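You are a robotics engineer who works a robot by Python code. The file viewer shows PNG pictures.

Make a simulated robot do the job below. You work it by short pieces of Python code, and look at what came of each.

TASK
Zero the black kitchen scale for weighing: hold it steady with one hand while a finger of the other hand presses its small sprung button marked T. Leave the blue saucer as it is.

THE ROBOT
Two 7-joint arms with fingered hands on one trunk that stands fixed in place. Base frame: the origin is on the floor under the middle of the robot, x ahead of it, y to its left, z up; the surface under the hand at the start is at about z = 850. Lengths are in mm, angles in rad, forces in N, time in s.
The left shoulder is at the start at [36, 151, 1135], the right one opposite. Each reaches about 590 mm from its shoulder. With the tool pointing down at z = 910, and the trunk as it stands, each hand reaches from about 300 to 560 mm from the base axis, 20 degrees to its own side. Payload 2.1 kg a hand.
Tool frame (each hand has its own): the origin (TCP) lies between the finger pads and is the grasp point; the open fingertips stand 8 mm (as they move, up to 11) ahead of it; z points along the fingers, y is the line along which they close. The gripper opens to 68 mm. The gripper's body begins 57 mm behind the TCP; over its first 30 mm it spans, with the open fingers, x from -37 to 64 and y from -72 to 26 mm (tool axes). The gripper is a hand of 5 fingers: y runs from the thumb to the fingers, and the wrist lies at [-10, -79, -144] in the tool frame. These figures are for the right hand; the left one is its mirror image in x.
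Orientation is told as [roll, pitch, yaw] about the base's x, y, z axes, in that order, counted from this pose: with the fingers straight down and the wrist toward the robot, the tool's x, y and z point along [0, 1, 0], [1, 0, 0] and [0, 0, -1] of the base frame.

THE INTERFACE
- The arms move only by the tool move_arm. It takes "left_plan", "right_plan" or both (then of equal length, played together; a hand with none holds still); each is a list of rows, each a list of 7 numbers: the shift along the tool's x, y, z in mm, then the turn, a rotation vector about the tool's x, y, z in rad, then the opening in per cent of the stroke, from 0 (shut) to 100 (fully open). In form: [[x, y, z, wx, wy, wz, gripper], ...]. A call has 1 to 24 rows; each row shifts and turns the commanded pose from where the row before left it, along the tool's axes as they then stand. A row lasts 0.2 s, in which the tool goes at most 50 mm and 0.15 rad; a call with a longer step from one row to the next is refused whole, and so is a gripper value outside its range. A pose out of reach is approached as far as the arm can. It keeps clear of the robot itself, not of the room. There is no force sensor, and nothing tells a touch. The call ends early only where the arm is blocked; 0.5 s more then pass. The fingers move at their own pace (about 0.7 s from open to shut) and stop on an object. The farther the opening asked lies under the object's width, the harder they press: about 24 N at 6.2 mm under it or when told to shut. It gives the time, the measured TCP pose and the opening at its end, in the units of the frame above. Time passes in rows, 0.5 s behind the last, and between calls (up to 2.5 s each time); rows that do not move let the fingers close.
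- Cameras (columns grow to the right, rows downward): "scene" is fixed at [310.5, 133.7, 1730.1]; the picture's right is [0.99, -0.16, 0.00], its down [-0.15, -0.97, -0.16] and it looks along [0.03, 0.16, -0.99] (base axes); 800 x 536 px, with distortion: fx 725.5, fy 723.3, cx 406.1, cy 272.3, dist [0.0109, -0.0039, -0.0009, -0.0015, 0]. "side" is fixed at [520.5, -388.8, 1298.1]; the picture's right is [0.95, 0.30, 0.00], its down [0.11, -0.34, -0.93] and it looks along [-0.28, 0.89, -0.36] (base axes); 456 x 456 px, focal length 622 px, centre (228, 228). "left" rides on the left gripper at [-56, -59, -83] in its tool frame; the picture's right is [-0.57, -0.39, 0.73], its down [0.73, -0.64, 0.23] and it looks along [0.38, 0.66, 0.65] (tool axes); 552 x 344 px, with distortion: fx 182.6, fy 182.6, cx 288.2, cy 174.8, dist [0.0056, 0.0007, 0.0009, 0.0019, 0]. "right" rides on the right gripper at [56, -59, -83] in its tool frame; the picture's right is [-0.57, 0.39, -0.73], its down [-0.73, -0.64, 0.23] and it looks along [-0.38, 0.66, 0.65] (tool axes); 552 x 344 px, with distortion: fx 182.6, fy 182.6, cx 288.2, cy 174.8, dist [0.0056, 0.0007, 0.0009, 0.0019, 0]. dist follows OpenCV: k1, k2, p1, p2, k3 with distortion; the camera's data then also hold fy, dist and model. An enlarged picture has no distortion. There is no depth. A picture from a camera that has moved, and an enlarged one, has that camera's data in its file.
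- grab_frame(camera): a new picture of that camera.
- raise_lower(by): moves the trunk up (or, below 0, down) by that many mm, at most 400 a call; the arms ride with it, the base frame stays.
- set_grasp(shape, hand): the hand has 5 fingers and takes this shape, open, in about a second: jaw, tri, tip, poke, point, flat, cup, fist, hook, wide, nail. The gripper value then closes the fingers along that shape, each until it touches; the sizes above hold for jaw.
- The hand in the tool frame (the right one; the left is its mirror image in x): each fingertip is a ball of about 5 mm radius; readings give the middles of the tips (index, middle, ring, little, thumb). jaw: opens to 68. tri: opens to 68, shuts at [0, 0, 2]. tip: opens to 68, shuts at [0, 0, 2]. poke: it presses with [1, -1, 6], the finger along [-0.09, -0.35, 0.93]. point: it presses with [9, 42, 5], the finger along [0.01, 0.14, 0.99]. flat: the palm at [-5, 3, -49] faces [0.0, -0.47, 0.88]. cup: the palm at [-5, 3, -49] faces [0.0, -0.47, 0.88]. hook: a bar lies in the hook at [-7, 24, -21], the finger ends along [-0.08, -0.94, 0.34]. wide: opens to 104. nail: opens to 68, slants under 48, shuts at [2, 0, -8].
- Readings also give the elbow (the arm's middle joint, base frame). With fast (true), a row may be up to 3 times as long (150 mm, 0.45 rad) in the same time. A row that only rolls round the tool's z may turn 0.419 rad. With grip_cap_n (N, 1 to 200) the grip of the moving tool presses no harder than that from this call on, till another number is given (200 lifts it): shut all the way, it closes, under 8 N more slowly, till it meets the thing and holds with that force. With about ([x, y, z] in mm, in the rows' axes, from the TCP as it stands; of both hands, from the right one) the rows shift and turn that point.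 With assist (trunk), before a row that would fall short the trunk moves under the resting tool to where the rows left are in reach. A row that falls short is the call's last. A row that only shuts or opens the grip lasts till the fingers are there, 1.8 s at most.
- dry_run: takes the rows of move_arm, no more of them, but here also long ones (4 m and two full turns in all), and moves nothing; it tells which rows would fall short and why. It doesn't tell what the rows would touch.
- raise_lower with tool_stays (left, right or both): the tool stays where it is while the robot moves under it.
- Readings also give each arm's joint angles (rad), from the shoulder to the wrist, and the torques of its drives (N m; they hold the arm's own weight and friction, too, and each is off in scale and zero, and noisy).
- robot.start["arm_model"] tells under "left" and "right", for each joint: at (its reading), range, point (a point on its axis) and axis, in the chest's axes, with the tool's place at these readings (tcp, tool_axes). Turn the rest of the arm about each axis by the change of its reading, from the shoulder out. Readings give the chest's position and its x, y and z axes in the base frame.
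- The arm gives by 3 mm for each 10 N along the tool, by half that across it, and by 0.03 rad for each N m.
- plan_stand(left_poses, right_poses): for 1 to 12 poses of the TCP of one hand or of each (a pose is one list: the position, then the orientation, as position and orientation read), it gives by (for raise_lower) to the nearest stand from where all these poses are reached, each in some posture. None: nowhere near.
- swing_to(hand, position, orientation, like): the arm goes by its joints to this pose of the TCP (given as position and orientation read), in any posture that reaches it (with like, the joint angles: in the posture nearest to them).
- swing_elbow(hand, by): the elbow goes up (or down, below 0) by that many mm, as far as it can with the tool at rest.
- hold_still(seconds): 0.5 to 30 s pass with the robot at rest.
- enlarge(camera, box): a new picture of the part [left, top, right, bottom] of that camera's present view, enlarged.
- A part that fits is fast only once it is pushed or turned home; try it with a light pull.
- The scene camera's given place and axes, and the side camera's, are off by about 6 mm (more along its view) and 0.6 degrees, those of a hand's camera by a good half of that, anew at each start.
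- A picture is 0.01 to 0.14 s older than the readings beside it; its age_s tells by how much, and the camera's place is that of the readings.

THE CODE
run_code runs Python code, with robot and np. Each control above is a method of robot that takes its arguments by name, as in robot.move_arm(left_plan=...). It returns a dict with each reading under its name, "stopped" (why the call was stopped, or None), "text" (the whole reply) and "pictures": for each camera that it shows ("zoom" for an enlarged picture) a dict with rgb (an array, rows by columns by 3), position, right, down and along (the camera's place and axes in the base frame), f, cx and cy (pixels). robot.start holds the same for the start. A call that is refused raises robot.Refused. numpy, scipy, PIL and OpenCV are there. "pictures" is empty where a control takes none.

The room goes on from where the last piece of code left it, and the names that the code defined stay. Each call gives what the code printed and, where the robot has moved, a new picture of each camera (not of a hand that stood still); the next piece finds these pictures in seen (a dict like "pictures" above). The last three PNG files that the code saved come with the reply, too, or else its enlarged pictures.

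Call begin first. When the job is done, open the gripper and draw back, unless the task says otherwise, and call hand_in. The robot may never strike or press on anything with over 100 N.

Request:
begin()

```text
The code runs in /workdir/runs/start0.
clock: 0.0
left_position: [270.3, 314.5, 1137.2]
left_orientation: [0.0, 0.001, -0.002]
left_gripper_width: 67.5
left_shape: jaw
left_fingertips: [[-3.9, 37.6, 2.7], [7.3, 39.5, 3.1], [18.4, 39.8, 0.0], [28.1, 37.4, -12.2], [0.1, -39.4, 0.5]]
left_joint angles: [-0.049, 1.504, 0.925, 1.99, 1.588, -1.731, 0.368]
left_joint torques: [1.53, 6.44, 2.35, -0.14, -0.07, 0.16, 0.01]
left_elbow: [52.0, 372.9, 1138.1]
right_position: [328.4, 62.6, 1159.5]
right_orientation: [0.0, 0.002, 0.002]
right_gripper_width: 67.5
right_shape: jaw
right_fingertips: [[3.8, 37.7, 2.0], [-6.8, 38.7, 3.1], [-18.9, 39.0, 0.3], [-27.5, 37.8, -12.3], [-0.6, -38.9, 1.2]]
right_joint angles: [2.25, 0.098, -1.484, 1.552, -1.614, 1.651, -1.691]
right_joint torques: [4.96, 1.04, 1.74, -0.87, -0.25, 0.02, 0.05]
right_elbow: [214.8, -144.6, 1261.0]
trunk travel left (down, up): [-375.0, 529.0]
chest position: [20.9, 2.8, 1135.8]
chest axes: [[0.9971, 0.0002, -0.0761], [-0.0004, 1.0, -0.0023], [0.0761, 0.0023, 0.9971]]
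at 0 s; pictures: scene, right, left, side
```

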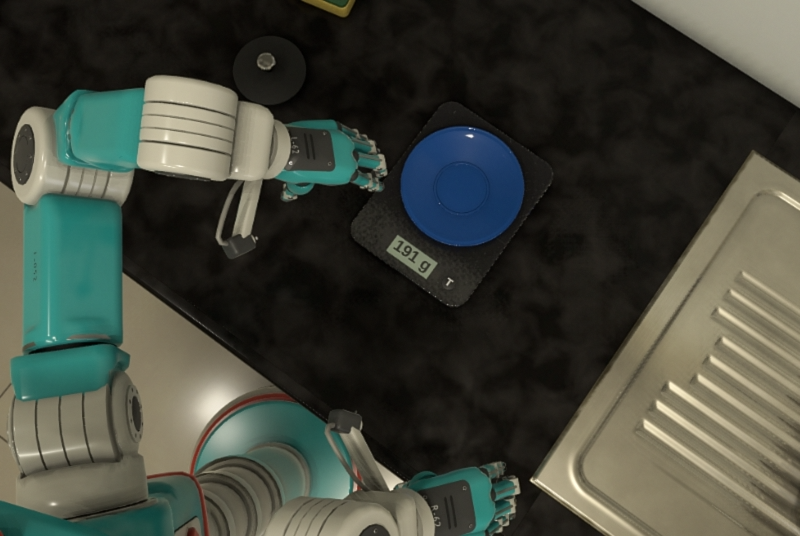

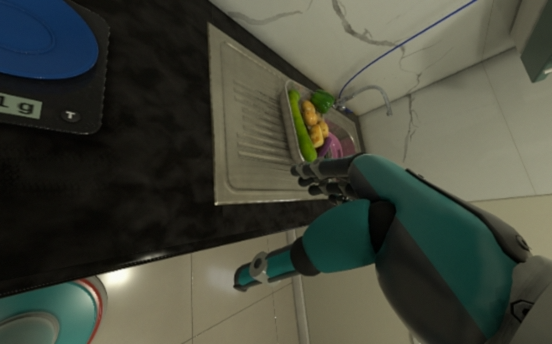

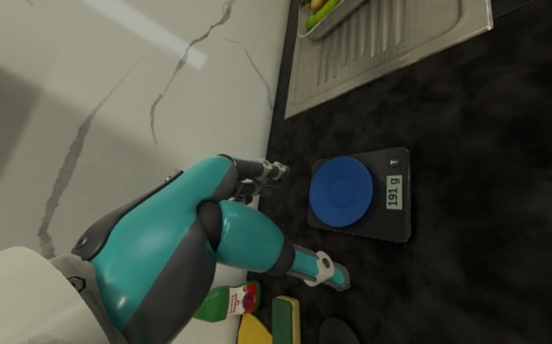

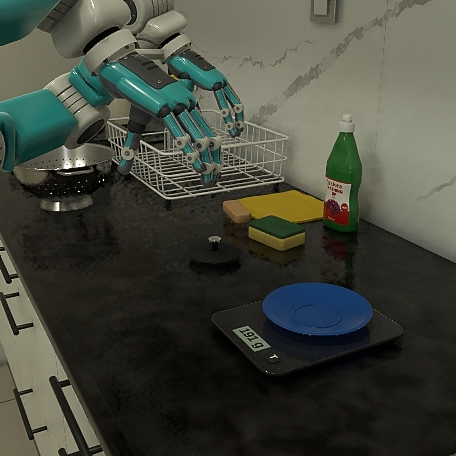

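```python
s=robot.start
print(s.keys())
for k,p in s['pictures'].items():
    print(k,{a:(b if a!='rgb' else b.shape) for a,b in p.items()})
print(s['arm_model'])
z1=robot.enlarge(camera='scene',box=[335,85,575,325])
z2=robot.enlarge(camera='side',box=[200,230,416,420])
for z in (z1,z2):
    print({a:(b if a!='rgb' else b.shape) for a,b in z['pictures']['zoom'].items()})
```

```text
dict_keys(['stopped', 'text', 'clock', 'left_position', 'left_orientation', 'left_gripper_width', 'left_shape', 'left_fingertips', 'left_joint angles', 'left_joint torques', 'left_elbow', 'right_position', 'right_orientation', 'right_gripper_width', 'right_shape', 'right_fingertips', 'right_joint angles', 'right_joint torques', 'right_elbow', 'trunk travel left (down, up)', 'chest position', 'chest axes', 'pictures', 'arm_model'])
scene {'position': array([ 310.5,  133.7, 1730.1]), 'right': array([ 0.9876, -0.1569,  0.    ]), 'down': array([-0.1549, -0.975 , -0.1593]), 'along': array([ 0.025 ,  0.1573, -0.9872]), 'f': 725.5, 'cx': 406.1, 'cy': 272.3, 'fy': 723.3, 'dist': array([ 0.0109, -0.0039, -0.0009, -0.0015,  0.    ]), 'model': 'radial', 'age_s': 0.072, 'rgb': (536, 800, 3)}
right {'position': array([ 269.7,  117.5, 1241. ]), 'right': array([ 0.3888, -0.5653,  0.7275]), 'down': array([-0.6387, -0.7345, -0.2294]), 'along': array([ 0.664 , -0.3754, -0.6466]), 'f': 182.6, 'cx': 288.2, 'cy': 174.8, 'fy': 182.6, 'dist': array([0.0056, 0.0007, 0.0009, 0.0019, 0.    ]), 'model': 'radial', 'age_s': 0.07, 'rgb': (344, 552, 3)}
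left {'position': array([ 211.7,  259.2, 1219.3]), 'right': array([-0.3871, -0.5669, -0.7271]), 'down': array([-0.6395,  0.7332, -0.2312]), 'along': array([ 0.6642,  0.3755, -0.6464]), 'f': 182.6, 'cx': 288.2, 'cy': 174.8, 'fy': 182.6, 'dist': array([0.0056, 0.0007, 0.0009, 0.0019, 0.    ]), 'model': 'radial', 'age_s': 0.095, 'rgb': (344, 552, 3)}
side {'position': array([ 520.5, -388.8, 1298.1]), 'right': array([0.9537, 0.3008, 0.    ]), 'down': array([ 0.1072, -0.3399, -0.9343]), 'along': array([-0.2811,  0.8911, -0.3564]), 'f': 621.6, 'cx': 228.0, 'cy': 228.0, 'age_s': 0.101, 'rgb': (456, 456, 3)}
{'left': {'at': [-0.04817, 1.5043, 0.92433, 1.98898, 1.58842, -1.73154, 0.36844], 'range': [[-1.15192, 2.96706], [-0.40143, 2.56563], [-2.56563, 2.56563], [0.03491, 2.51327], [-2.86234, 2.86234], [-2.00713, 2.00713], [-3.00197, 3.00197]], 'point': [[16.1, 89.1, 0.2], [16.1, 148.3, 0.4], [15.9, 213.6, -3.8], [31.6, 367.5, 5.9], [75.8, 368.1, 59.3], [155.8, 318.9, 159.2], [192.2, 319.1, 118.0]], 'axis': [[0.0002, -1.0, -0.0023], [0.999, 0.0003, -0.0447], [0.0031, -0.9979, 0.064], [0.7705, -0.0384, -0.6362], [-0.5838, 0.3583, -0.7286], [-0.2694, -0.932, -0.2424], [-0.6626, -0.0033, 0.7489]], 'slides': [False, False, False, False, False, False, False], 'tcp': [246.1, 309.6, 22.0], 'tool_axes': [[-0.0003, 1.0, 0.0041], [0.9969, 0.0, 0.0785], [0.0785, 0.0041, -0.9969]]}, 'right': {'at': [2.24938, 0.09721, -1.4837, 1.5516, -1.61373, 1.65108, -1.69087], 'range': [[-1.15192, 2.96706], [-0.40143, 2.56563], [-2.56563, 2.56563], [0.03491, 2.51327], [-2.86234, 2.86234], [-2.00713, 2.00713], [-3.00197, 3.00197]], 'point': [[16.2, -94.3, -0.2], [16.2, -153.4, -0.3], [66.8, -159.9, 40.8], [185.5, -149.8, 140.0], [207.3, -89.0, 165.0], [212.1, 46.6, 184.6], [248.5, 46.8, 143.4]], 'axis': [[0.0002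, -1.0, -0.0023], [0.6303, 0.0019, -0.7764], [0.7727, -0.0984, 0.6271], [-0.6344, -0.0884, 0.7679], [0.035, 0.9891, 0.1428], [-0.7443, 0.1212, -0.6568], [0.662, 0.0037, -0.7495]], 'slides': [False, False, False, False, False, False, False], 'tcp': [302.2, 57.2, 47.4], 'tool_axes': [[-0.0014, 1.0, 0.0037], [0.997, 0.0012, 0.0776], [0.0776, 0.0038, -0.997]]}}
{'position': array([ 310.5,  133.7, 1730.1]), 'right': array([ 0.9876, -0.1569,  0.    ]), 'down': array([-0.1549, -0.975 , -0.1593]), 'along': array([ 0.025 ,  0.1573, -0.9872]), 'f': 1621.4, 'cx': 290.4, 'cy': 419.3, 'age_s': 0.072, 'rgb': (538, 800, 3)}
{'position': array([ 520.5, -388.8, 1298.1]), 'right': array([0.9537, 0.3008, 0.    ]), 'down': array([ 0.1072, -0.3399, -0.9343]), 'along': array([-0.2811,  0.8911, -0.3564]), 'f': 1312.3, 'cx': 59.1, 'cy': 23.2, 'age_s': 0.101, 'rgb': (456, 456, 3)}
at 0 s; pictures: 002_zoom.png, 003_zoom.png
```

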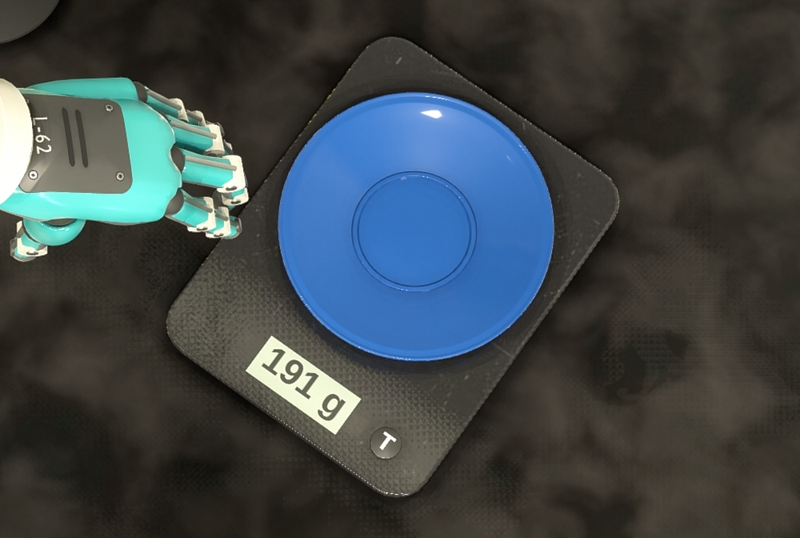

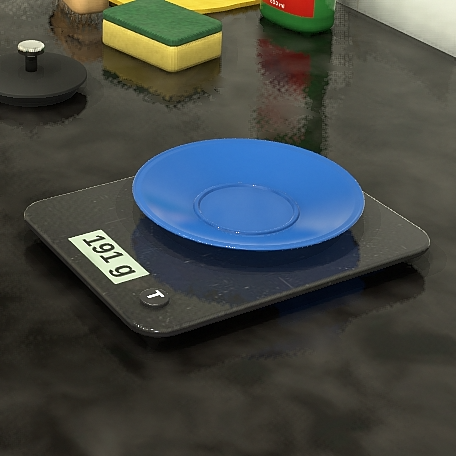

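```python
import cv2
from PIL import Image
def ray(p,u,v):
    fy=p.get('fy',p['f'])
    if 'dist' in p:
        K=np.array([[p['f'],0,p['cx']],[0,fy,p['cy']],[0,0,1]])
        x,y=cv2.undistortPoints(np.array([[[u,v]]],float),K,np.array(p['dist']))[0,0]
    else:
        x,y=(u-p['cx'])/p['f'],(v-p['cy'])/fy
    d=np.array(p['along'])+x*np.array(p['right'])+y*np.array(p['down'])
    return np.array(p['position'],float),d/np.linalg.norm(d)
def onz(p,u,v,z):
    o,d=ray(p,u,v); return o+d*(z-o[2])/d[2]
def tri(obs):
    A=np.zeros((3,3));b=np.zeros(3);R=[]
    for p,u,v in obs:
        o,d=ray(p,u,v);M=np.eye(3)-np.outer(d,d);A+=M;b+=M@o;R.append((M,o))
    x=np.linalg.solve(A,b)
    return x,[round(float(np.linalg.norm(M@(x-o))),1) for M,o in R]
def proj(p,X):
    d=np.array(X,float)-p['position'];x=d@p['right']/(d@p['along']);y=d@p['down']/(d@p['along'])
    if 'dist' in p:
        k1,k2,p1,p2,k3=p['dist'];r2=x*x+y*y;c=1+k1*r2+k2*r2*r2
        x,y=x*c+2*p1*x*y+p2*(r2+2*x*x),y*c+p1*(r2+2*y*y)+2*p2*x*y
    return np.array([p['cx']+p['f']*x,p['cy']+p.get('fy',p['f'])*y])
np.set_printoptions(precision=2,suppress=True)
Z1=z1['pictures']['zoom'];Z2=z2['pictures']['zoom'];P0=s['pictures']
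print('T',tri([(Z1,386,442),(Z2,154,295)]))
print('T4',tri([(Z1,386,442),(Z2,154,295),(P0['left'],394,162),(P0['right'],70,115.5)]))
print('T hands',tri([(P0['left'],394,162),(P0['right'],70,115.5)]))
for a,b in [((270,336),(88,230)),((362,398),(149,273)),((336,434),(115,283)),((246,370),(68,238))]:
    print('disp',tri([(Z1,*a),(Z2,*b)]))
z3=robot.enlarge(camera='side',box=[205,305,315,390])
z4=robot.enlarge(camera='left',box=[295,135,425,255])
z5=robot.enlarge(camera='right',box=[0,20,130,150])
```

```text
T (array([378.44, 248.33, 882.69]), [1.6, 1.6])
T4 (array([375.34, 254.68, 874.71]), [7.1, 2.8, 5.2, 1.8])
T hands (array([376.67, 258.32, 863.23]), [0.1, 0.1])
disp (array([323.46, 313.62, 880.48]), [5.1, 5.1])
disp (array([369.6 , 273.8 , 880.73]), [1.9, 1.9])
disp (array([353.02, 256.9 , 880.77]), [1.7, 1.7])
disp (array([311.24, 298.52, 880.55]), [1.7, 1.7])
at 0 s; pictures: 004_zoom.png, 005_zoom.png, 006_zoom.png
```

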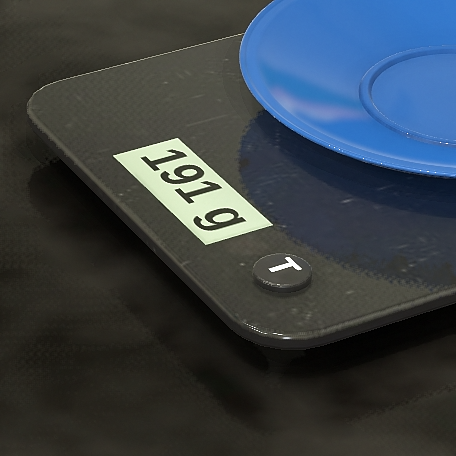

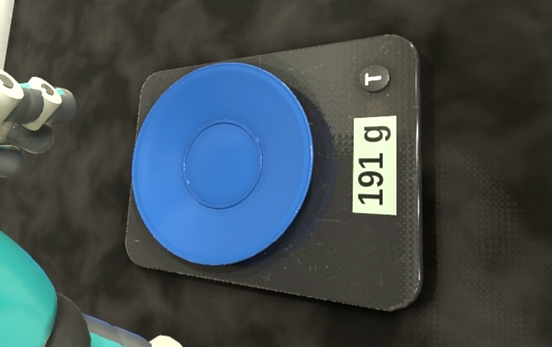

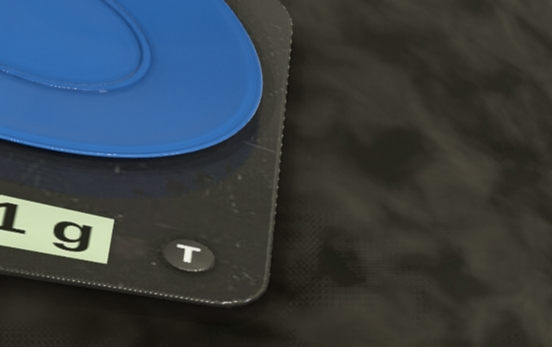

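```python
from scipy.spatial.transform import Rotation as Rot
R0=np.array([[0,1,0],[1,0,0],[0,0,-1]],float).T
def o2R(o): return Rot.from_euler('xyz',o).as_matrix()@R0
def R2o(R): return Rot.from_matrix(R@R0.T).as_euler('xyz')
for n,(u,v) in dict(far=(396,30),right=(626,192),near=(403,507),left=(159,335),sc=(416,227),T=(386,442)).items():
    print(n,onz(Z1,u,v,870))
for n,(u,v) in dict(e1=(0,185),e2=(400,480),lid=(269,70),sink=(533,480)).items():
    print(n,onz(P0['scene'],u,v,850))
print('lid knob',tri([(P0['scene'],266,61),(P0['side'],214,239)]))
print('colander',onz(P0['side'],66,205,850),'rack',onz(P0['side'],165,205,850))
ZL=z4['pictures']['zoom'];ZR=z5['pictures']['zoom'];Z3=z3['pictures']['zoom']
print(tri([(ZL,374,78.5),(ZR,188,254)]),tri([(ZL,396,116),(ZR,107,263.5)]),tri([(ZL,354,118),(ZR,114,218.5)]))
def rotz(a): return Rot.from_euler('z',a).as_matrix()
for yaw in (0.5,0.8,1.0):
  for pitch in (-0.2,-0.36,-0.5):
    o=[0,pitch,yaw]
    r=robot.plan_stand(right_poses=[[377,253,865]+o,[377,253,930]+o])
    print(o,r['text'])
```

```text
far [425.17 479.19 870.  ]
right [534.36 366.81 870.  ]
near [384.09 214.6  870.  ]
left [269.22 327.62 870.  ]
sc [416.98 365.34 870.  ]
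T [380.97 250.53 870.  ]
e1 [-149.52  462.26  850.  ]
e2 [286.94  30.31 850.  ]
lid [200.5  562.05 850.  ]
sink [441.2    5.72 850.  ]
lid knob (array([202.34, 548.5 , 900.63]), [2.6, 2.6])
colander [-222.48  760.28  850.  ] rack [-11.   826.99 850.  ]
(array([377.21, 258.77, 862.21]), [0.2, 0.2]) (array([350.91, 268.  , 859.33]), [0.1, 0.1]) (array([367.94, 285.06, 860.92]), [0.2, 0.2])
[0, -0.2, 0.5] by: None
[0, -0.36, 0.5] by: None
[0, -0.5, 0.5] by: None
[0, -0.2, 0.8] by: None
[0, -0.36, 0.8] by: None
[0, -0.5, 0.8] by: -200.0
[0, -0.2, 1.0] by: None
[0, -0.36, 1.0] by: None
[0, -0.5, 1.0] by: -200.0
at 0 s; pictures: scene, side
```

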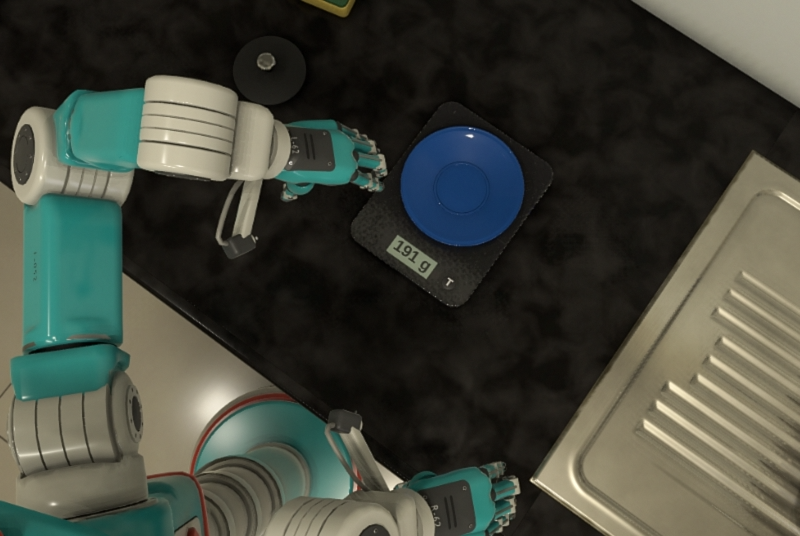

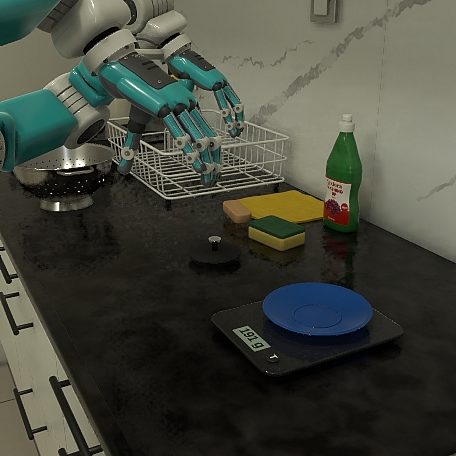

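```python
import time
t=time.time()
for yaw in (0.6,0.85,1.1):
  for pitch in (-0.45,-0.6,-0.75,-0.9):
    o=[0,pitch,yaw]
    r=robot.plan_stand(right_poses=[[377,255,862]+o,[377,255,930]+o])
    print('R',o,r['text'])
for yaw in (0,0.4,0.8):
  for pitch in (0,-0.3,-0.6):
    o=[0,pitch,yaw]
    r=robot.plan_stand(left_poses=[[280,335,862]+o,[280,335,930]+o])
    print('L',o,r['text'])
for yaw in (0,0.4):
  for pitch in (-0.36,-0.6):
    o=[0,pitch,yaw]
    r=robot.plan_stand(left_poses=[[377,255,862]+o,[377,255,930]+o])
    print('L at T',o,r['text'])
print(time.time()-t)
```

```text
R [0, -0.45, 0.6] by: None
R [0, -0.6, 0.6] by: None
R [0, -0.75, 0.6] by: -200.0
R [0, -0.9, 0.6] by: -200.0
R [0, -0.45, 0.85] by: -200.0
R [0, -0.6, 0.85] by: -200.0
R [0, -0.75, 0.85] by: -200.0
R [0, -0.9, 0.85] by: -200.0
R [0, -0.45, 1.1] by: -200.0
R [0, -0.6, 1.1] by: -200.0
R [0, -0.75, 1.1] by: -200.0
R [0, -0.9, 1.1] by: -200.0
L [0, 0, 0] by: 0.0
L [0, -0.3, 0] by: 0.0
L [0, -0.6, 0] by: 0.0
L [0, 0, 0.4] by: 0.0
L [0, -0.3, 0.4] by: 0.0
L [0, -0.6, 0.4] by: 0.0
L [0, 0, 0.8] by: 0.0
L [0, -0.3, 0.8] by: 0.0
L [0, -0.6, 0.8] by: 0.0
L at T [0, -0.36, 0] by: 0.0
L at T [0, -0.6, 0] by: 0.0
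L at T [0, -0.36, 0.4] by: 0.0
L at T [0, -0.6, 0.4] by: 0.0
3.789299964904785
at 0 s; pictures: scene, side
```

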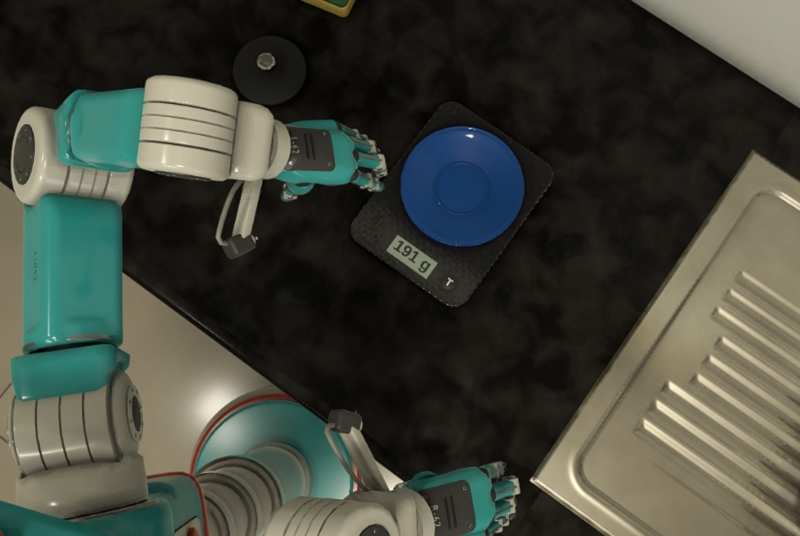

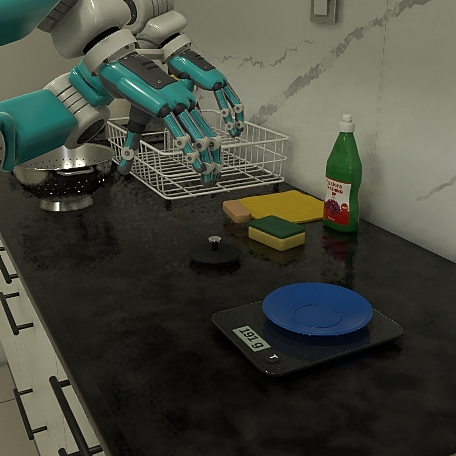

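```python
def show(r):
    for k in ('stopped','clock','left_position','left_orientation','left_gripper_width','left_elbow','left_joint angles','left_joint torques','right_position','right_orientation','right_gripper_width','right_elbow','right_joint angles','right_joint torques','chest position','chest axes'):
        if k in r: print(k,r[k])
views=[]  # (cam, picture dict, reading)
views.append(('left',ZL,s));views.append(('right',ZR,s))
r=robot.raise_lower(by=-100)
show(r); cur=r
```

```text
stopped None
clock 1.7
left_position [270.9, 315.3, 1037.7]
left_orientation [-0.001, -0.001, 0.0]
left_gripper_width 67.5
left_elbow [73.8, 368.8, 1022.6]
left_joint angles [0.398, 1.41, 0.635, 2.026, 1.546, -1.869, 0.374]
left_joint torques [1.18, 5.69, 1.97, 0.16, -0.14, 0.22, -0.01]
right_position [328.0, 62.8, 1059.7]
right_orientation [-0.002, 0.002, 0.002]
right_gripper_width 67.5
right_elbow [229.1, -147.1, 1158.1]
right_joint angles [2.258, 0.098, -1.414, 1.604, -1.646, 1.721, -1.648]
right_joint torques [4.63, 1.4, 1.52, -0.67, -0.31, -0.06, 0.03]
chest position [31.0, 3.7, 1037.5]
chest axes [[0.9923, -0.0003, -0.1235], [0.0, 1.0, -0.0023], [0.1235, 0.0023, 0.9923]]
at 2 s; pictures: scene, right, left, side
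```

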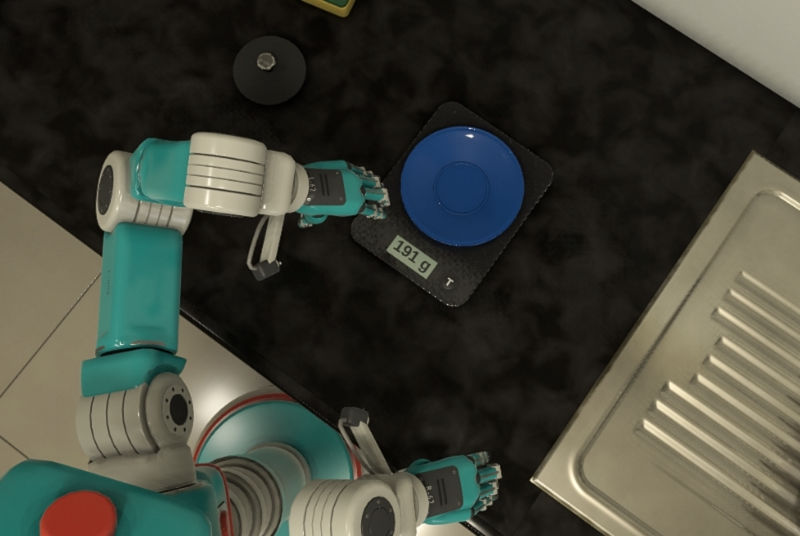

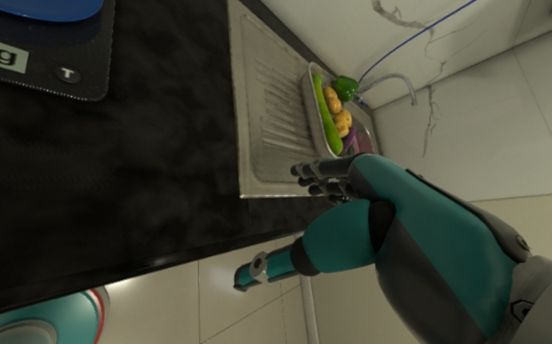

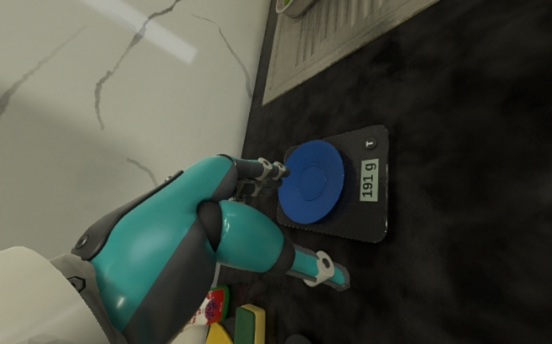

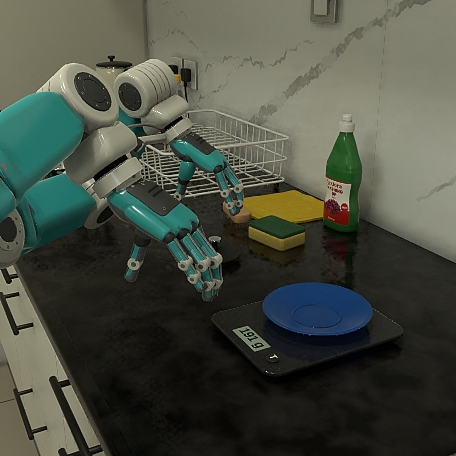

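```python
from scipy.optimize import least_squares
AM=s['arm_model']
def fk(h,q,rd=None,pts=False):
    m=AM[h];R=np.eye(3);t=np.zeros(3);P=[]
    for i in range(7):
        a=np.array(m['axis'][i]);a=a/np.linalg.norm(a);p=np.array(m['point'][i])
        P.append(R@p+t)
        Ri=Rot.from_rotvec(a*(q[i]-m['at'][i])).as_matrix()
        t=R@(p-Ri@p)+t;R=R@Ri
    pos=R@np.array(m['tcp'])+t;Rt=R@np.array(m['tool_axes']).T
    rd=rd or cur
    C=np.array(rd['chest axes']).T;c=np.array(rd['chest position'])
    if pts: return C@pos+c,C@Rt,[C@p+c for p in P]
    return C@pos+c,C@Rt
for h in('left','right'):
    p,R,P=fk(h,cur[h+'_joint angles'],pts=True);print(p,R2o(R),cur[h+'_position'],np.array(P))
def ik(h,pos,R,q0,rd=None,w=1.0):
    lo,hi=np.array(AM[h]['range']).T
    def f(q):
        p,Rq=fk(h,q,rd)
        return np.r_[p-pos,200*Rot.from_matrix(Rq@R.T).as_rotvec(),w*(q-q0)]
    o=least_squares(f,np.clip(q0,lo+.051,hi-.051),bounds=(lo+.05,hi-.05))
    return o.x,np.linalg.norm(o.fun[:6])
for yaw in (0.7,0.85,1.0):
  for pitch in (-0.36,-0.5,-0.65,-0.8):
    q,e=ik('right',np.array([377,255,865.]),o2R([0,pitch,yaw]),np.array(cur['right_joint angles']))
    print(yaw,pitch,q,round(e,1),fk('right',q,pts=True)[2][3])
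a=robot.enlarge(camera='left',box=[330,110,410,215])['pictures']['zoom']
b=robot.enlarge(camera='right',box=[0,25,125,115])['pictures']['zoom']
views.append(('left',a,cur));views.append(('right',b,cur))
```

```text
[ 267.01  313.44 1039.02] [ 0. -0.  0.] [270.9, 315.3, 1037.7] [[  47.     92.8  1035.51]
 [  47.    152.   1035.57]
 [  49.88  216.59 1025.49]
 [  72.19  369.93 1021.83]
 [ 114.4   371.03 1076.8 ]
 [ 187.3   323.14 1182.59]
 [ 220.49  323.23 1138.77]]
[ 324.85   60.89 1060.26] [ 0. -0.  0.] [328.0, 62.8, 1059.7] [[  47.05  -90.61 1035.52]
 [  47.04 -149.71 1035.55]
 [ 102.02 -156.18 1070.58]
 [ 230.38 -146.22 1156.92]
 [ 249.68  -84.32 1181.27]
 [ 245.58   50.81 1204.02]
 [ 278.7    50.85 1160.14]]
0.7 -0.36 [ 1.42 -0.35 -1.57  1.09 -2.7   0.83 -2.05] 18.1 [236.2  -50.77 982.67]
0.7 -0.5 [ 1.49 -0.35 -1.72  1.11 -2.81  0.77 -1.79] 12.6 [238.68 -51.05 991.9 ]
0.7 -0.65 [ 1.63 -0.35 -1.89  1.16 -2.81  0.73 -1.55] 29.4 [ 243.04  -51.95 1015.78]
0.7 -0.8 [ 1.71 -0.35 -1.94  1.2  -2.81  0.74 -1.44] 54.6 [ 244.18  -52.41 1030.03]
0.85 -0.36 [ 1.44 -0.35 -1.57  1.02 -2.54  0.69 -2.25] 11.4 [237.11 -50.77 986.03]
0.85 -0.5 [ 1.37 -0.35 -1.58  1.03 -2.8   0.63 -2.09] 1.8 [233.45 -50.77 973.65]
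0.85 -0.65 [ 1.49 -0.35 -1.74  1.01 -2.81  0.51 -1.86] 22.5 [238.7  -51.12 991.81]
0.85 -0.8 [ 0.9  -0.35 -0.99  1.01 -2.81  0.29 -2.95] 30.3 [195.87 -54.61 904.48]
1.0 -0.36 [ 1.45 -0.35 -1.57  0.94 -2.29  0.56 -2.55] 7.9 [237.89 -50.77 989.16]
1.0 -0.5 [ 1.53 -0.35 -1.79  0.97 -2.56  0.38 -2.08] 0.0 [240.63 -52.18 998.42]
1.0 -0.65 [ 1.02 -0.34 -1.13  1.04 -2.81  0.46 -2.78] 0.2 [208.99 -55.64 920.24]
1.0 -0.8 [ 0.9  -0.34 -1.04  1.04 -2.81  0.27 -2.95] 4.3 [195.95 -56.92 902.92]
at 2 s; pictures: 045_zoom.png, 046_zoom.png
```

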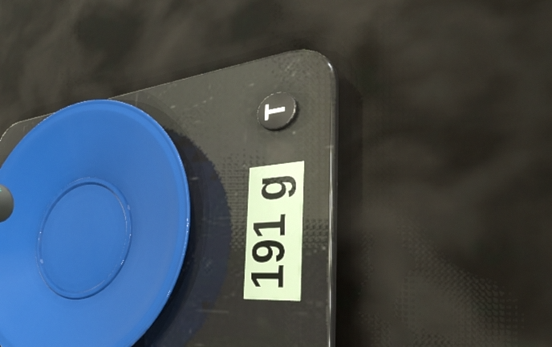

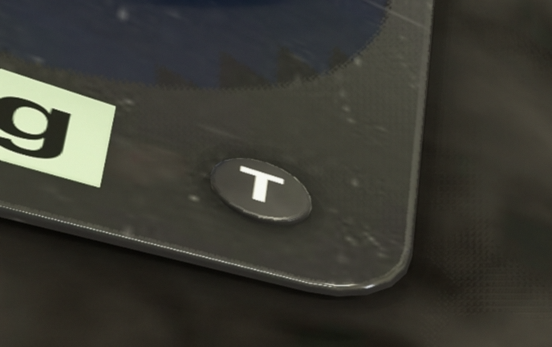

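```python
def pose(h,rd=None):
    rd=rd or cur
    return np.array(rd[h+'_position'],float),o2R(rd[h+'_orientation'])
cmd={h:pose(h) for h in('left','right')}
grip={'left':100,'right':100}
def rows(h,pos,R,g=None,step=25,astep=0.1,n=None,frm=None):
    p0,Ra=frm or cmd[h];pos=np.array(pos,float)
    rv=Rot.from_matrix(Ra.T@R).as_rotvec()
    n=n or max(1,int(np.ceil(np.linalg.norm(pos-p0)/step)),int(np.ceil(np.linalg.norm(rv)/astep)))
    out=[];Rc=Ra
    g=grip[h] if g is None else g
    for i in range(n):
        out.append([float(x) for x in np.r_[Rc.T@((pos-p0)/n),rv/n,g]])
        Rc=Rc@Rot.from_rotvec(rv/n).as_matrix()
    return out
def go(h,pos,R=None,g=None,quiet=False,**k):
    global cur
    R=cmd[h][1] if R is None else R
    pl=rows(h,pos,R,g,**k)
    r=robot.move_arm(**{h+'_plan':pl});cur=r
    if g is not None: grip[h]=g
    p,Rm=pose(h)
    cmd[h]=(np.array(pos,float),R)
    if not quiet or r['stopped']: print(h,'stopped',r['stopped'],'at',p,'err',p-pos,'ori',r[h+'_orientation'],'w',r[h+'_gripper_width'],'elbow',r[h+'_elbow'],'tq',r[h+'_joint torques'])
    if r['stopped']: cmd[h]=(p,Rm); print(r['text'])
    return r
def dry(h,pos,R,**k):
    return robot.dry_run(**{h+'_plan':rows(h,pos,R,**k)})['text']
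for o in ([0,-0.5,1.0],[0,-0.4,0.9],[0,-0.6,1.1]):
    R=o2R(o)
    pl=rows('right',[377,255,930],R)+rows('right',[377,255,860],R,frm=(np.array([377,255,930.]),R))
    print(o,robot.dry_run(right_plan=pl)['text'])
def disp_corners(p,dbg=False):
    im=p['rgb'].astype(float)
    R_,G,B=im[...,0],im[...,1],im[...,2]
    m=((G>120)&(G>R_)&(G>B+8)&(R_>0.8*G)&(R_>B-2)).astype(np.uint8)
    m=cv2.morphologyEx(m,cv2.MORPH_OPEN,np.ones((2,2),np.uint8))
    cs,_=cv2.findContours(m,cv2.RETR_EXTERNAL,cv2.CHAIN_APPROX_NONE)
    c=max(cs,key=lambda c:cv2.contourArea(cv2.convexHull(c)))
    hull=cv2.convexHull(c)
    for e in np.arange(1,30,.5):
        ap=cv2.approxPolyDP(hull,e,True)
        if len(ap)<=4:break
    ap=ap[:,0].astype(float)
    from scipy.ndimage import map_coordinates as mc
    cen=ap.mean(0);L=[]
    for i in range(4):
        a,b=ap[i],ap[(i+1)%4];d=(b-a)/np.linalg.norm(b-a);nn=np.array([-d[1],d[0]])
        if nn@(a-cen)<0: nn=-nn
        pts=[]
        for t in np.linspace(.12,.88,25):
            x=a+(b-a)*t;ss=np.arange(-3,4.01,.1);pr=mc(G,[x[1]+ss*nn[1],x[0]+ss*nn[0]],order=1,mode='nearest')
            th=(pr.max()+pr[-5:].mean())/2;k=np.where(pr>th)[0][-1];pts.append(x+ss[k]*nn)
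        vx,vy,x0,y0=cv2.fitLine(np.array(pts,np.float32),cv2.DIST_HUBER,0,.01,.01).ravel()
        L.append(np.cross([x0,y0,1],[x0+vx*50,y0+vy*50,1]))
    C=[np.cross(L[i],L[(i+1)%4]) for i in range(4)]
    return np.array([c[:2]/c[2] for c in C])
for p in (Z1,Z3,ZL,a): print(disp_corners(p))
```

```text
[0, -0.5, 1.0] every row is in reach
right fingertips at the last pose, as now bent (base frame): [[392.0, 284.0, 876.0], [402.0, 280.0, 876.0], [411.0, 273.0, 878.0], [415.0, 261.0, 888.0], [359.0, 225.0, 840.0]]
[0, -0.4, 0.9] every row is in reach
right fingertips at the last pose, as now bent (base frame): [[396.0, 284.0, 873.0], [406.0, 278.0, 872.0], [413.0, 270.0, 875.0], [417.0, 259.0, 885.0], [355.0, 226.0, 844.0]]
[0, -0.6, 1.1] every row is in reach
right fingertips at the last pose, as now bent (base frame): [[388.0, 284.0, 880.0], [399.0, 281.0, 879.0], [408.0, 274.0, 882.0], [413.0, 262.0, 891.0], [363.0, 225.0, 837.0]]
[[360.73 398.53]
 [334.9  434.09]
 [244.98 370.4 ]
 [271.05 335.15]]
[[177.13 137.51]
 [272.81 224.46]
 [205.18 244.47]
 [112.19 155.04]]
[[395.8  214.57]
 [352.02 211.98]
 [353.62 117.81]
 [395.8  115.23]]
[[300.08 300.47]
 [243.07 298.44]
 [249.12 167.26]
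 [303.5  160.64]]
at 2 s; pictures: scene, side
```

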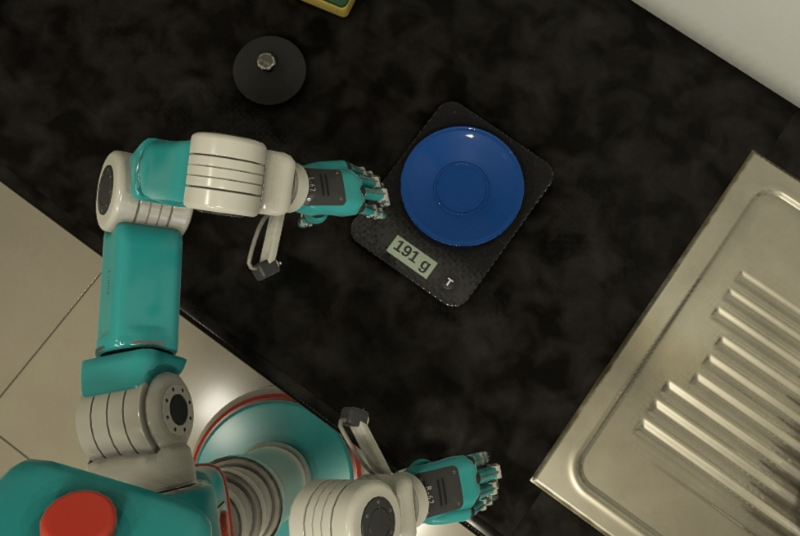

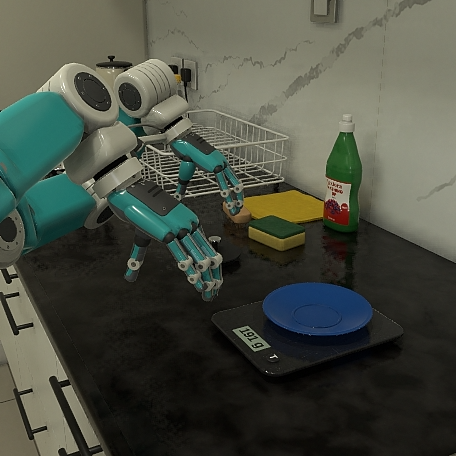

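```python
def zoom_at(cam,X,half=45,pic=None):
    p=pic or robot.grab_frame(camera=cam)['pictures'][cam]
    u,v=proj(p,X);H,W=p['rgb'].shape[:2]
    hw=half*W/H
    box=[int(max(0,u-hw)),int(max(0,v-half)),int(min(W,u+hw)),int(min(H,v+half))]
    return robot.enlarge(camera=cam,box=box)['pictures']['zoom']
DC=np.array([342,282,866.])
print(dry('left',[225,345,960],o2R([0,-0.3,0])))
r=go('left',[225,345,960],o2R([0,-0.3,0]))
z=zoom_at('left',DC,55);views.append(('left',z,cur))
```

```text
every row is in reach
left fingertips at the last pose, as now bent (base frame): [[261.0, 339.0, 969.0], [262.0, 350.0, 968.0], [261.0, 361.0, 971.0], [255.0, 371.0, 982.0], [187.0, 343.0, 947.0]]
left stopped stopped in row 4 (left hand): the arm was blocked; the commanded pose is now the measured one at [232.4 340.5 972.9] err [ 7.4 -4.5 12.9] ori [0.013, -0.27, -0.003] w 67.7 elbow [50.6, 324.2, 898.0] tq [0.62, 2.5, 0.68, 0.09, 0.05, 0.14, 0.08]
clock: 3.4
left_position: [232.4, 340.5, 972.9]
left_orientation: [0.013, -0.27, -0.003]
left_gripper_width: 67.7
left_shape: jaw
left_fingertips: [[-3.9, 37.6, 2.7], [7.3, 39.5, 3.1], [18.4, 39.8, 0.0], [28.1, 37.4, -12.2], [0.1, -39.4, 0.5]]
left_joint angles: [0.07, 0.805, 1.232, 2.314, 1.333, -1.927, -0.005]
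left_joint torques: [0.62, 2.5, 0.68, 0.09, 0.05, 0.14, 0.08]
left_elbow: [50.6, 324.2, 898.0]
right_position: [329.9, 62.7, 1058.8]
right_orientation: [-0.002, 0.004, 0.002]
right_gripper_width: 67.5
right_shape: jaw
right_fingertips: [[3.8, 37.7, 2.0], [-6.8, 38.7, 3.1], [-18.9, 39.0, 0.3], [-27.5, 37.8, -12.3], [-0.6, -38.9, 1.2]]
right_joint angles: [2.262, 0.094, -1.414, 1.593, -1.644, 1.721, -1.655]
right_joint torques: [5.47, 0.56, 1.91, -0.93, -0.16, 0.1, 0.0]
right_elbow: [228.8, -148.1, 1158.4]
left joints allow a turn about the tool's z of: [1.92, -0.524]
trunk travel left (down, up): [-277.0, 627.0]
chest position: [30.4, 0.7, 1037.5]
chest axes: [[0.9923, -0.0001, -0.124], [-0.0001, 1.0, -0.0015], [0.124, 0.0015, 0.9923]]
stopped in row 4 (left hand): the arm was blocked; the commanded pose is now the measured one
at 3 s; pictures: scene, left, side, 054_zoom.png
```

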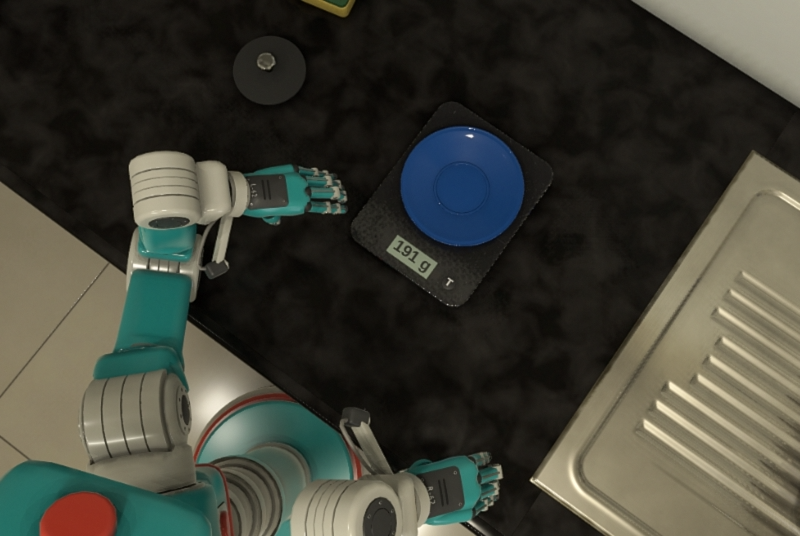

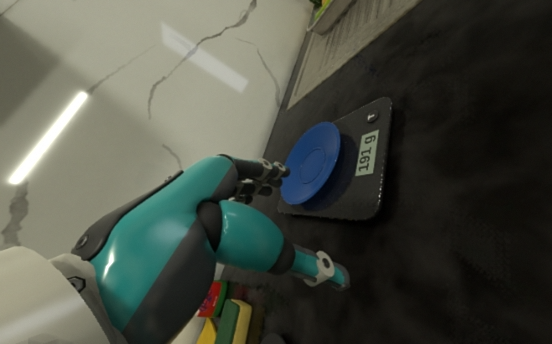

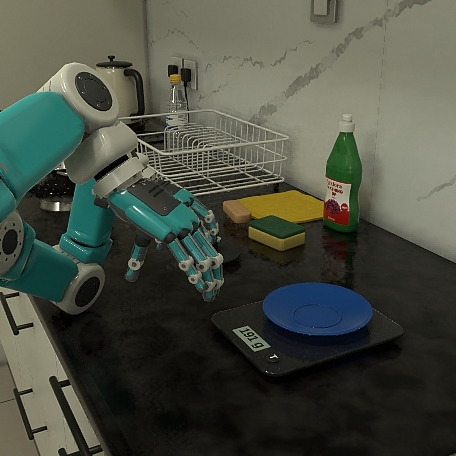

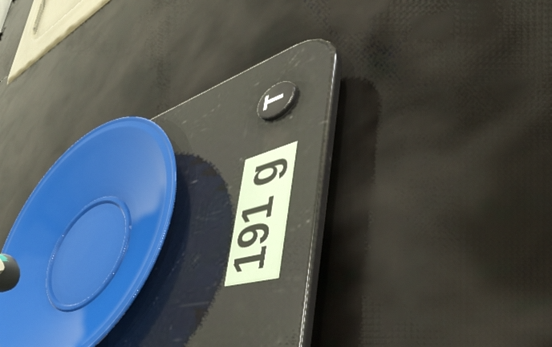

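```python
r=robot.raise_lower(by=60);cur=r;show(r)
cmd={h:pose(h) for h in('left','right')}
```

```text
stopped None
clock 4.7
left_position [231.4, 341.5, 1033.1]
left_orientation [0.011, -0.268, -0.001]
left_gripper_width 67.7
left_elbow [37.1, 327.8, 967.0]
left_joint angles [-0.016, 0.831, 1.215, 2.302, 1.332, -1.859, 0.012]
left_joint torques [0.92, 5.83, 1.8, 0.93, 0.02, 0.17, 0.0]
right_position [329.9, 61.7, 1119.1]
right_orientation [-0.002, 0.004, 0.002]
right_gripper_width 67.5
right_elbow [222.5, -148.4, 1216.9]
right_joint angles [2.217, 0.091, -1.415, 1.564, -1.662, 1.716, -1.682]
right_joint torques [5.47, 0.53, 2.05, -0.85, -0.16, 0.13, 0.05]
chest position [24.9, 2.7, 1096.0]
chest axes [[0.9957, -0.0002, -0.0931], [0.0, 1.0, -0.0022], [0.0931, 0.0022, 0.9957]]
at 5 s; pictures: scene, right, left, side
```

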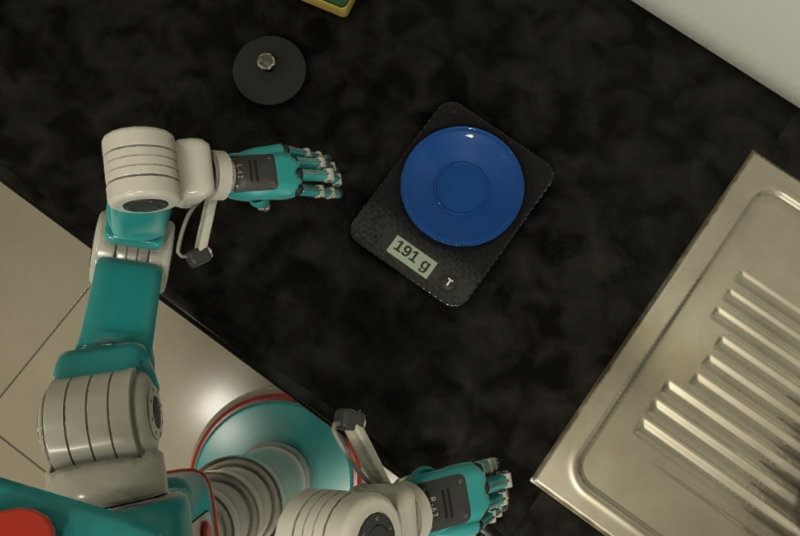

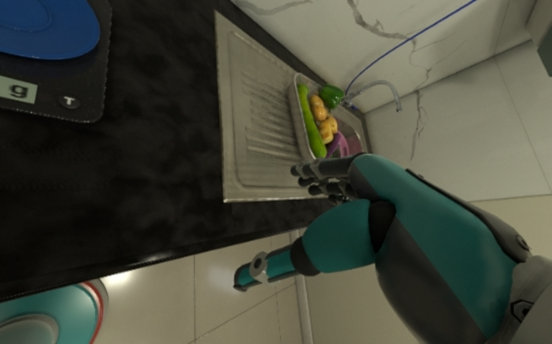

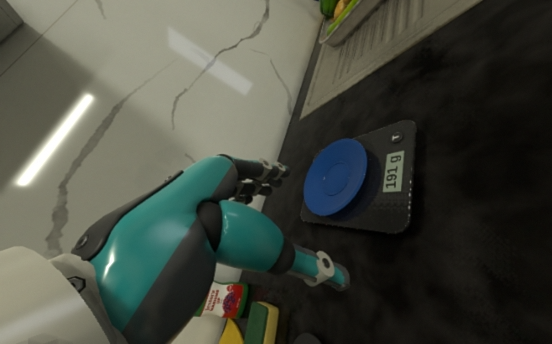

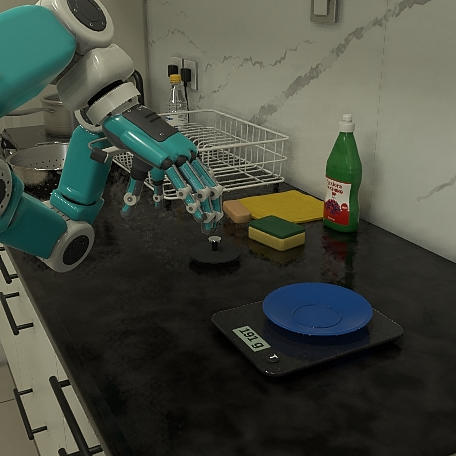

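```python
z=zoom_at('left',DC,50);views.append(('left',z,cur))
def ik_el(h,pos,R,ez,q0,rd=None):
    lo,hi=np.array(AM[h]['range']).T
    def f(q):
        p,Rq,P=fk(h,q,rd,True)
        return np.r_[p-pos,200*Rot.from_matrix(Rq@R.T).as_rotvec(),P[3][2]-ez,0.05*(q-q0)]
    o=least_squares(f,q0)
    return o.x,np.linalg.norm(o.fun[:7]),np.min(np.minimum(o.x-lo,hi-o.x)),fk(h,o.x,rd,True)[2][3]
rd100={'chest position':[31.0,3.7,1037.5],'chest axes':[[0.9923,-0.0003,-0.1235],[0,1,-0.0023],[0.1235,0.0023,0.9923]]}
q0=np.array([0.398,1.41,0.635,2.026,1.546,-1.869,0.374])
for pos,o in [([232,340,973],[0,-.27,0]),([285,335,870],[0,0,0]),([285,335,870],[0,-.3,0]),([285,335,870],[0,0,-.4]),([285,335,870],[0,0,.4]),([285,335,870],[0,-.6,0])]:
    print(pos,o)
    for ez in (900,950,1000,1050,1100):
        q,e,m,el=ik_el('left',np.array(pos,float),o2R(o),ez,q0,rd100);print('  ',ez,q,round(e,1),round(m,2),el)
```

```text
[232, 340, 973] [0, -0.27, 0]
   900 [ 0.08  0.8   1.21  2.31  1.32 -1.92 -0.  ] 0.0 0.08 [ 51.06 324.97 900.  ]
   950 [-0.62  0.91  1.5   2.31  1.51 -1.43  0.07] 0.0 0.21 [-29.18 339.58 950.  ]
   1000 [-1.11  0.9   1.72  2.31  1.63 -1.11  0.07] 0.0 0.04 [ -64.29  338.16 1000.  ]
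   1050 [-1.5   0.84  1.88  2.31  1.75 -0.83  0.03] 0.0 -0.35 [ -80.87  330.15 1050.  ]
   1100 [-1.84  0.74  1.99  2.31  1.94 -0.57 -0.08] 0.0 -0.69 [ -83.02  317.02 1100.  ]
[285, 335, 870] [0, 0, 0]
   900 [-0.08  0.83  0.71  2.12  1.04 -1.59  0.01] 0.0 0.4 [ 38.65 324.82 900.  ]
   950 [-0.45  1.06  0.81  2.12  1.18 -1.29  0.16] 0.0 0.4 [ 12.97 351.59 950.  ]
   1000 [-0.96  1.22  1.11  2.12  1.28 -1.03  0.26] 0.0 0.19 [   4.   364.6 1000. ]
   1050 [-1.73  1.26  1.68  2.12  1.35 -0.77  0.34] 0.0 -0.58 [   7.11  367.66 1050.  ]
   1100 [ 0.7   1.98 -0.96  2.12  1.42 -0.5   0.43] 0.0 0.4 [  22.43  360.72 1100.  ]
[285, 335, 870] [0, -0.3, 0]
   900 [-0.42  0.74  0.87  2.22  1.1  -1.12 -0.05] 0.0 0.29 [-15.51 313.33 900.  ]
   950 [-0.76  0.92  0.96  2.22  1.14 -0.84  0.11] 0.0 0.29 [-33.41 337.81 950.  ]
   1000 [-1.16  1.05  1.14  2.22  1.12 -0.59  0.29] 0.0 -0.01 [ -35.62  352.55 1000.  ]
   1050 [-1.69  1.12  1.46  2.22  0.96 -0.36  0.59] 0.0 -0.54 [ -24.84  359.21 1050.  ]
   1100 [-2.31  1.09  1.86  2.22  0.13 -0.18  1.57] 0.0 -1.15 [   0.41  356.88 1100.  ]
[285, 335, 870] [0, 0, -0.4]
   900 [ 0.04  0.83  0.7   1.93  1.25 -1.68 -0.45] 0.0 0.33 [ 55.21 324.83 900.  ]
   950 [-0.35  1.08  0.77  1.93  1.47 -1.33 -0.37] 0.0 0.58 [ 24.21 353.18 950.  ]
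   1000 [-0.89  1.25  1.07  1.93  1.64 -1.05 -0.37] 0.0 0.26 [  13.34  366.28 1000.  ]
   1050 [-8.06  1.3   8.01  1.93  1.85 -0.78 -0.43] 0.0 -6.91 [  16.02  369.12 1050.  ]
   1100 [ 0.59  1.96 -0.89  1.93  2.2  -0.52 -0.64] 0.0 0.58 [  32.35  361.65 1100.  ]
[285, 335, 870] [0, 0, 0.4]
   900 [-0.08  0.84  0.62  2.24  0.77 -1.66  0.47] 0.0 0.27 [ 40.24 324.89 900.  ]
   950 [-0.41  1.08  0.72  2.24  0.89 -1.43  0.69] 0.0 0.27 [ 19.3  352.57 950.  ]
   1000 [-0.91  1.25  1.04  2.24  0.96 -1.21  0.86] 0.0 0.24 [  12.46  366.14 1000.  ]
   1050 [-1.78  1.3   1.73  2.24  0.99 -0.99  1.02] 0.0 -0.62 [  16.19  369.15 1050.  ]
   1100 [ 0.62  1.96 -0.85  2.24  0.97 -0.76  1.22] 0.0 0.27 [  30.6   361.52 1100.  ]
[285, 335, 870] [0, -0.6, 0]
   900 [-0.61  0.61  0.87  2.22  1.22 -0.64 -0.26] 0.0 0.29 [-53.1  293.11 900.  ]
   950 [-0.91  0.79  0.9   2.22  1.12 -0.35 -0.01] 0.0 0.25 [-63.38 321.71 950.  ]
   1000 [-1.25  0.95  1.    2.22  0.36 -0.14  0.9 ] 0.0 -0.09 [ -56.9   342.38 1000.  ]
   1050 [-1.72  1.08  1.25  2.22 -1.02 -0.27  2.42] 0.0 -0.57 [ -34.6   355.56 1050.  ]
   1100 [-2.44  1.11  1.7   2.22  1.93  0.59 -0.35] 0.0 -1.29 [   8.98  358.65 1100.  ]
at 5 s; pictures: 059_zoom.png
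```

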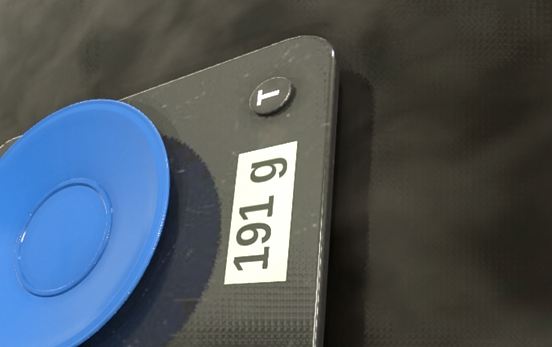

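```python
r=robot.swing_elbow(hand='left',by=90);cur=r;show(r)
r=robot.set_grasp(shape='poke',hand='right');cur=r;print(r['right_fingertips'],r['right_gripper_width'],r['right_position'])
cmd={h:pose(h) for h in('left','right')}
for c,p,rd in views:
    try: print(c,disp_corners(p).ravel())
    except Exception as e: print(c,e)
for o in ([0,-0.5,1.0],[0,-0.4,0.9],[0,-0.6,1.1]):
    R=o2R(o)
    pl=rows('right',[377,255,930],R)+rows('right',[377,255,860],R,frm=(np.array([377,255,930.]),R))
    print(o,robot.dry_run(right_plan=pl)['text'])
```

```text
stopped None
clock 6.4
left_position [231.2, 341.2, 1032.9]
left_orientation [0.011, -0.268, -0.001]
left_gripper_width 67.7
left_elbow [-62.1, 339.8, 1051.0]
left_joint angles [-1.045, 0.925, 1.677, 2.302, 1.59, -1.173, 0.089]
left_joint torques [-0.07, 2.7, 2.19, -0.1, -0.09, 0.14, 0.01]
right_position [329.5, 61.7, 1119.5]
right_orientation [-0.002, 0.004, 0.002]
right_gripper_width 67.5
right_elbow [224.6, -146.0, 1215.1]
right_joint angles [2.218, 0.091, -1.415, 1.56, -1.66, 1.716, -1.686]
right_joint torques [5.02, 0.73, 1.68, -0.78, -0.27, -0.01, 0.07]
chest position [22.9, 2.6, 1096.5]
chest axes [[0.9957, -0.0002, -0.0929], [0.0, 1.0, -0.0022], [0.0929, 0.0022, 0.9957]]
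[[1.8, 4.0, 3.1], [-5.9, -2.5, -27.3], [-16.1, -4.2, -33.5], [-24.9, -4.8, -36.8], [8.1, 1.8, -25.7]] 0.0 [329.4, 61.6, 1119.5]
left [395.8  214.57 352.02 211.98 353.62 117.81 395.8  115.23]
right index -1 is out of bounds for axis 0 with size 0
left [300.08 300.47 243.07 298.44 249.12 167.26 303.5  160.64]
right index -1 is out of bounds for axis 0 with size 0
left [278.32 277.56 223.56 285.97 244.96 159.25 297.   140.32]
left index -1 is out of bounds for axis 0 with size 0
[0, -0.5, 1.0] right hand would fall short: row 15 (row 15: joint 2 at its end (1 is at the shoulder); short by 12.0 mm and 0.0 rad; the last pose is in reach with the trunk moved by -100.0 mm; with assist the robot looks for a place from which the rows are in reach)
right fingertips at the last pose, as now bent (base frame): [[378.0, 259.0, 860.0], [373.0, 239.0, 885.0], [379.0, 229.0, 889.0], [385.0, 222.0, 891.0], [365.0, 250.0, 884.0]]
[0, -0.4, 0.9] right hand would fall short: row 12, 13, 14 (row 12: joint 2 at its end (1 is at the shoulder); short by 23.0 mm and 0.0 rad; the last pose is in reach with the trunk moved by -100.0 mm; with assist the robot looks for a place from which the rows are in reach)
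right fingertips at the last pose, as now bent (base frame): [[378.0, 259.0, 860.0], [372.0, 241.0, 886.0], [378.0, 232.0, 891.0], [383.0, 224.0, 893.0], [365.0, 253.0, 885.0]]
[0, -0.6, 1.1] right hand would fall short: row 16 (row 16: joint 2 at its end (1 is at the shoulder); short by 9.0 mm and 0.0 rad; the last pose is in reach with the trunk moved by -100.0 mm; with assist the robot looks for a place from which the rows are in reach)
right fingertips at the last pose, as now bent (base frame): [[377.0, 260.0, 861.0], [373.0, 237.0, 883.0], [379.0, 227.0, 887.0], [386.0, 221.0, 888.0], [364.0, 247.0, 882.0]]
at 8 s; pictures: scene, right, side
```

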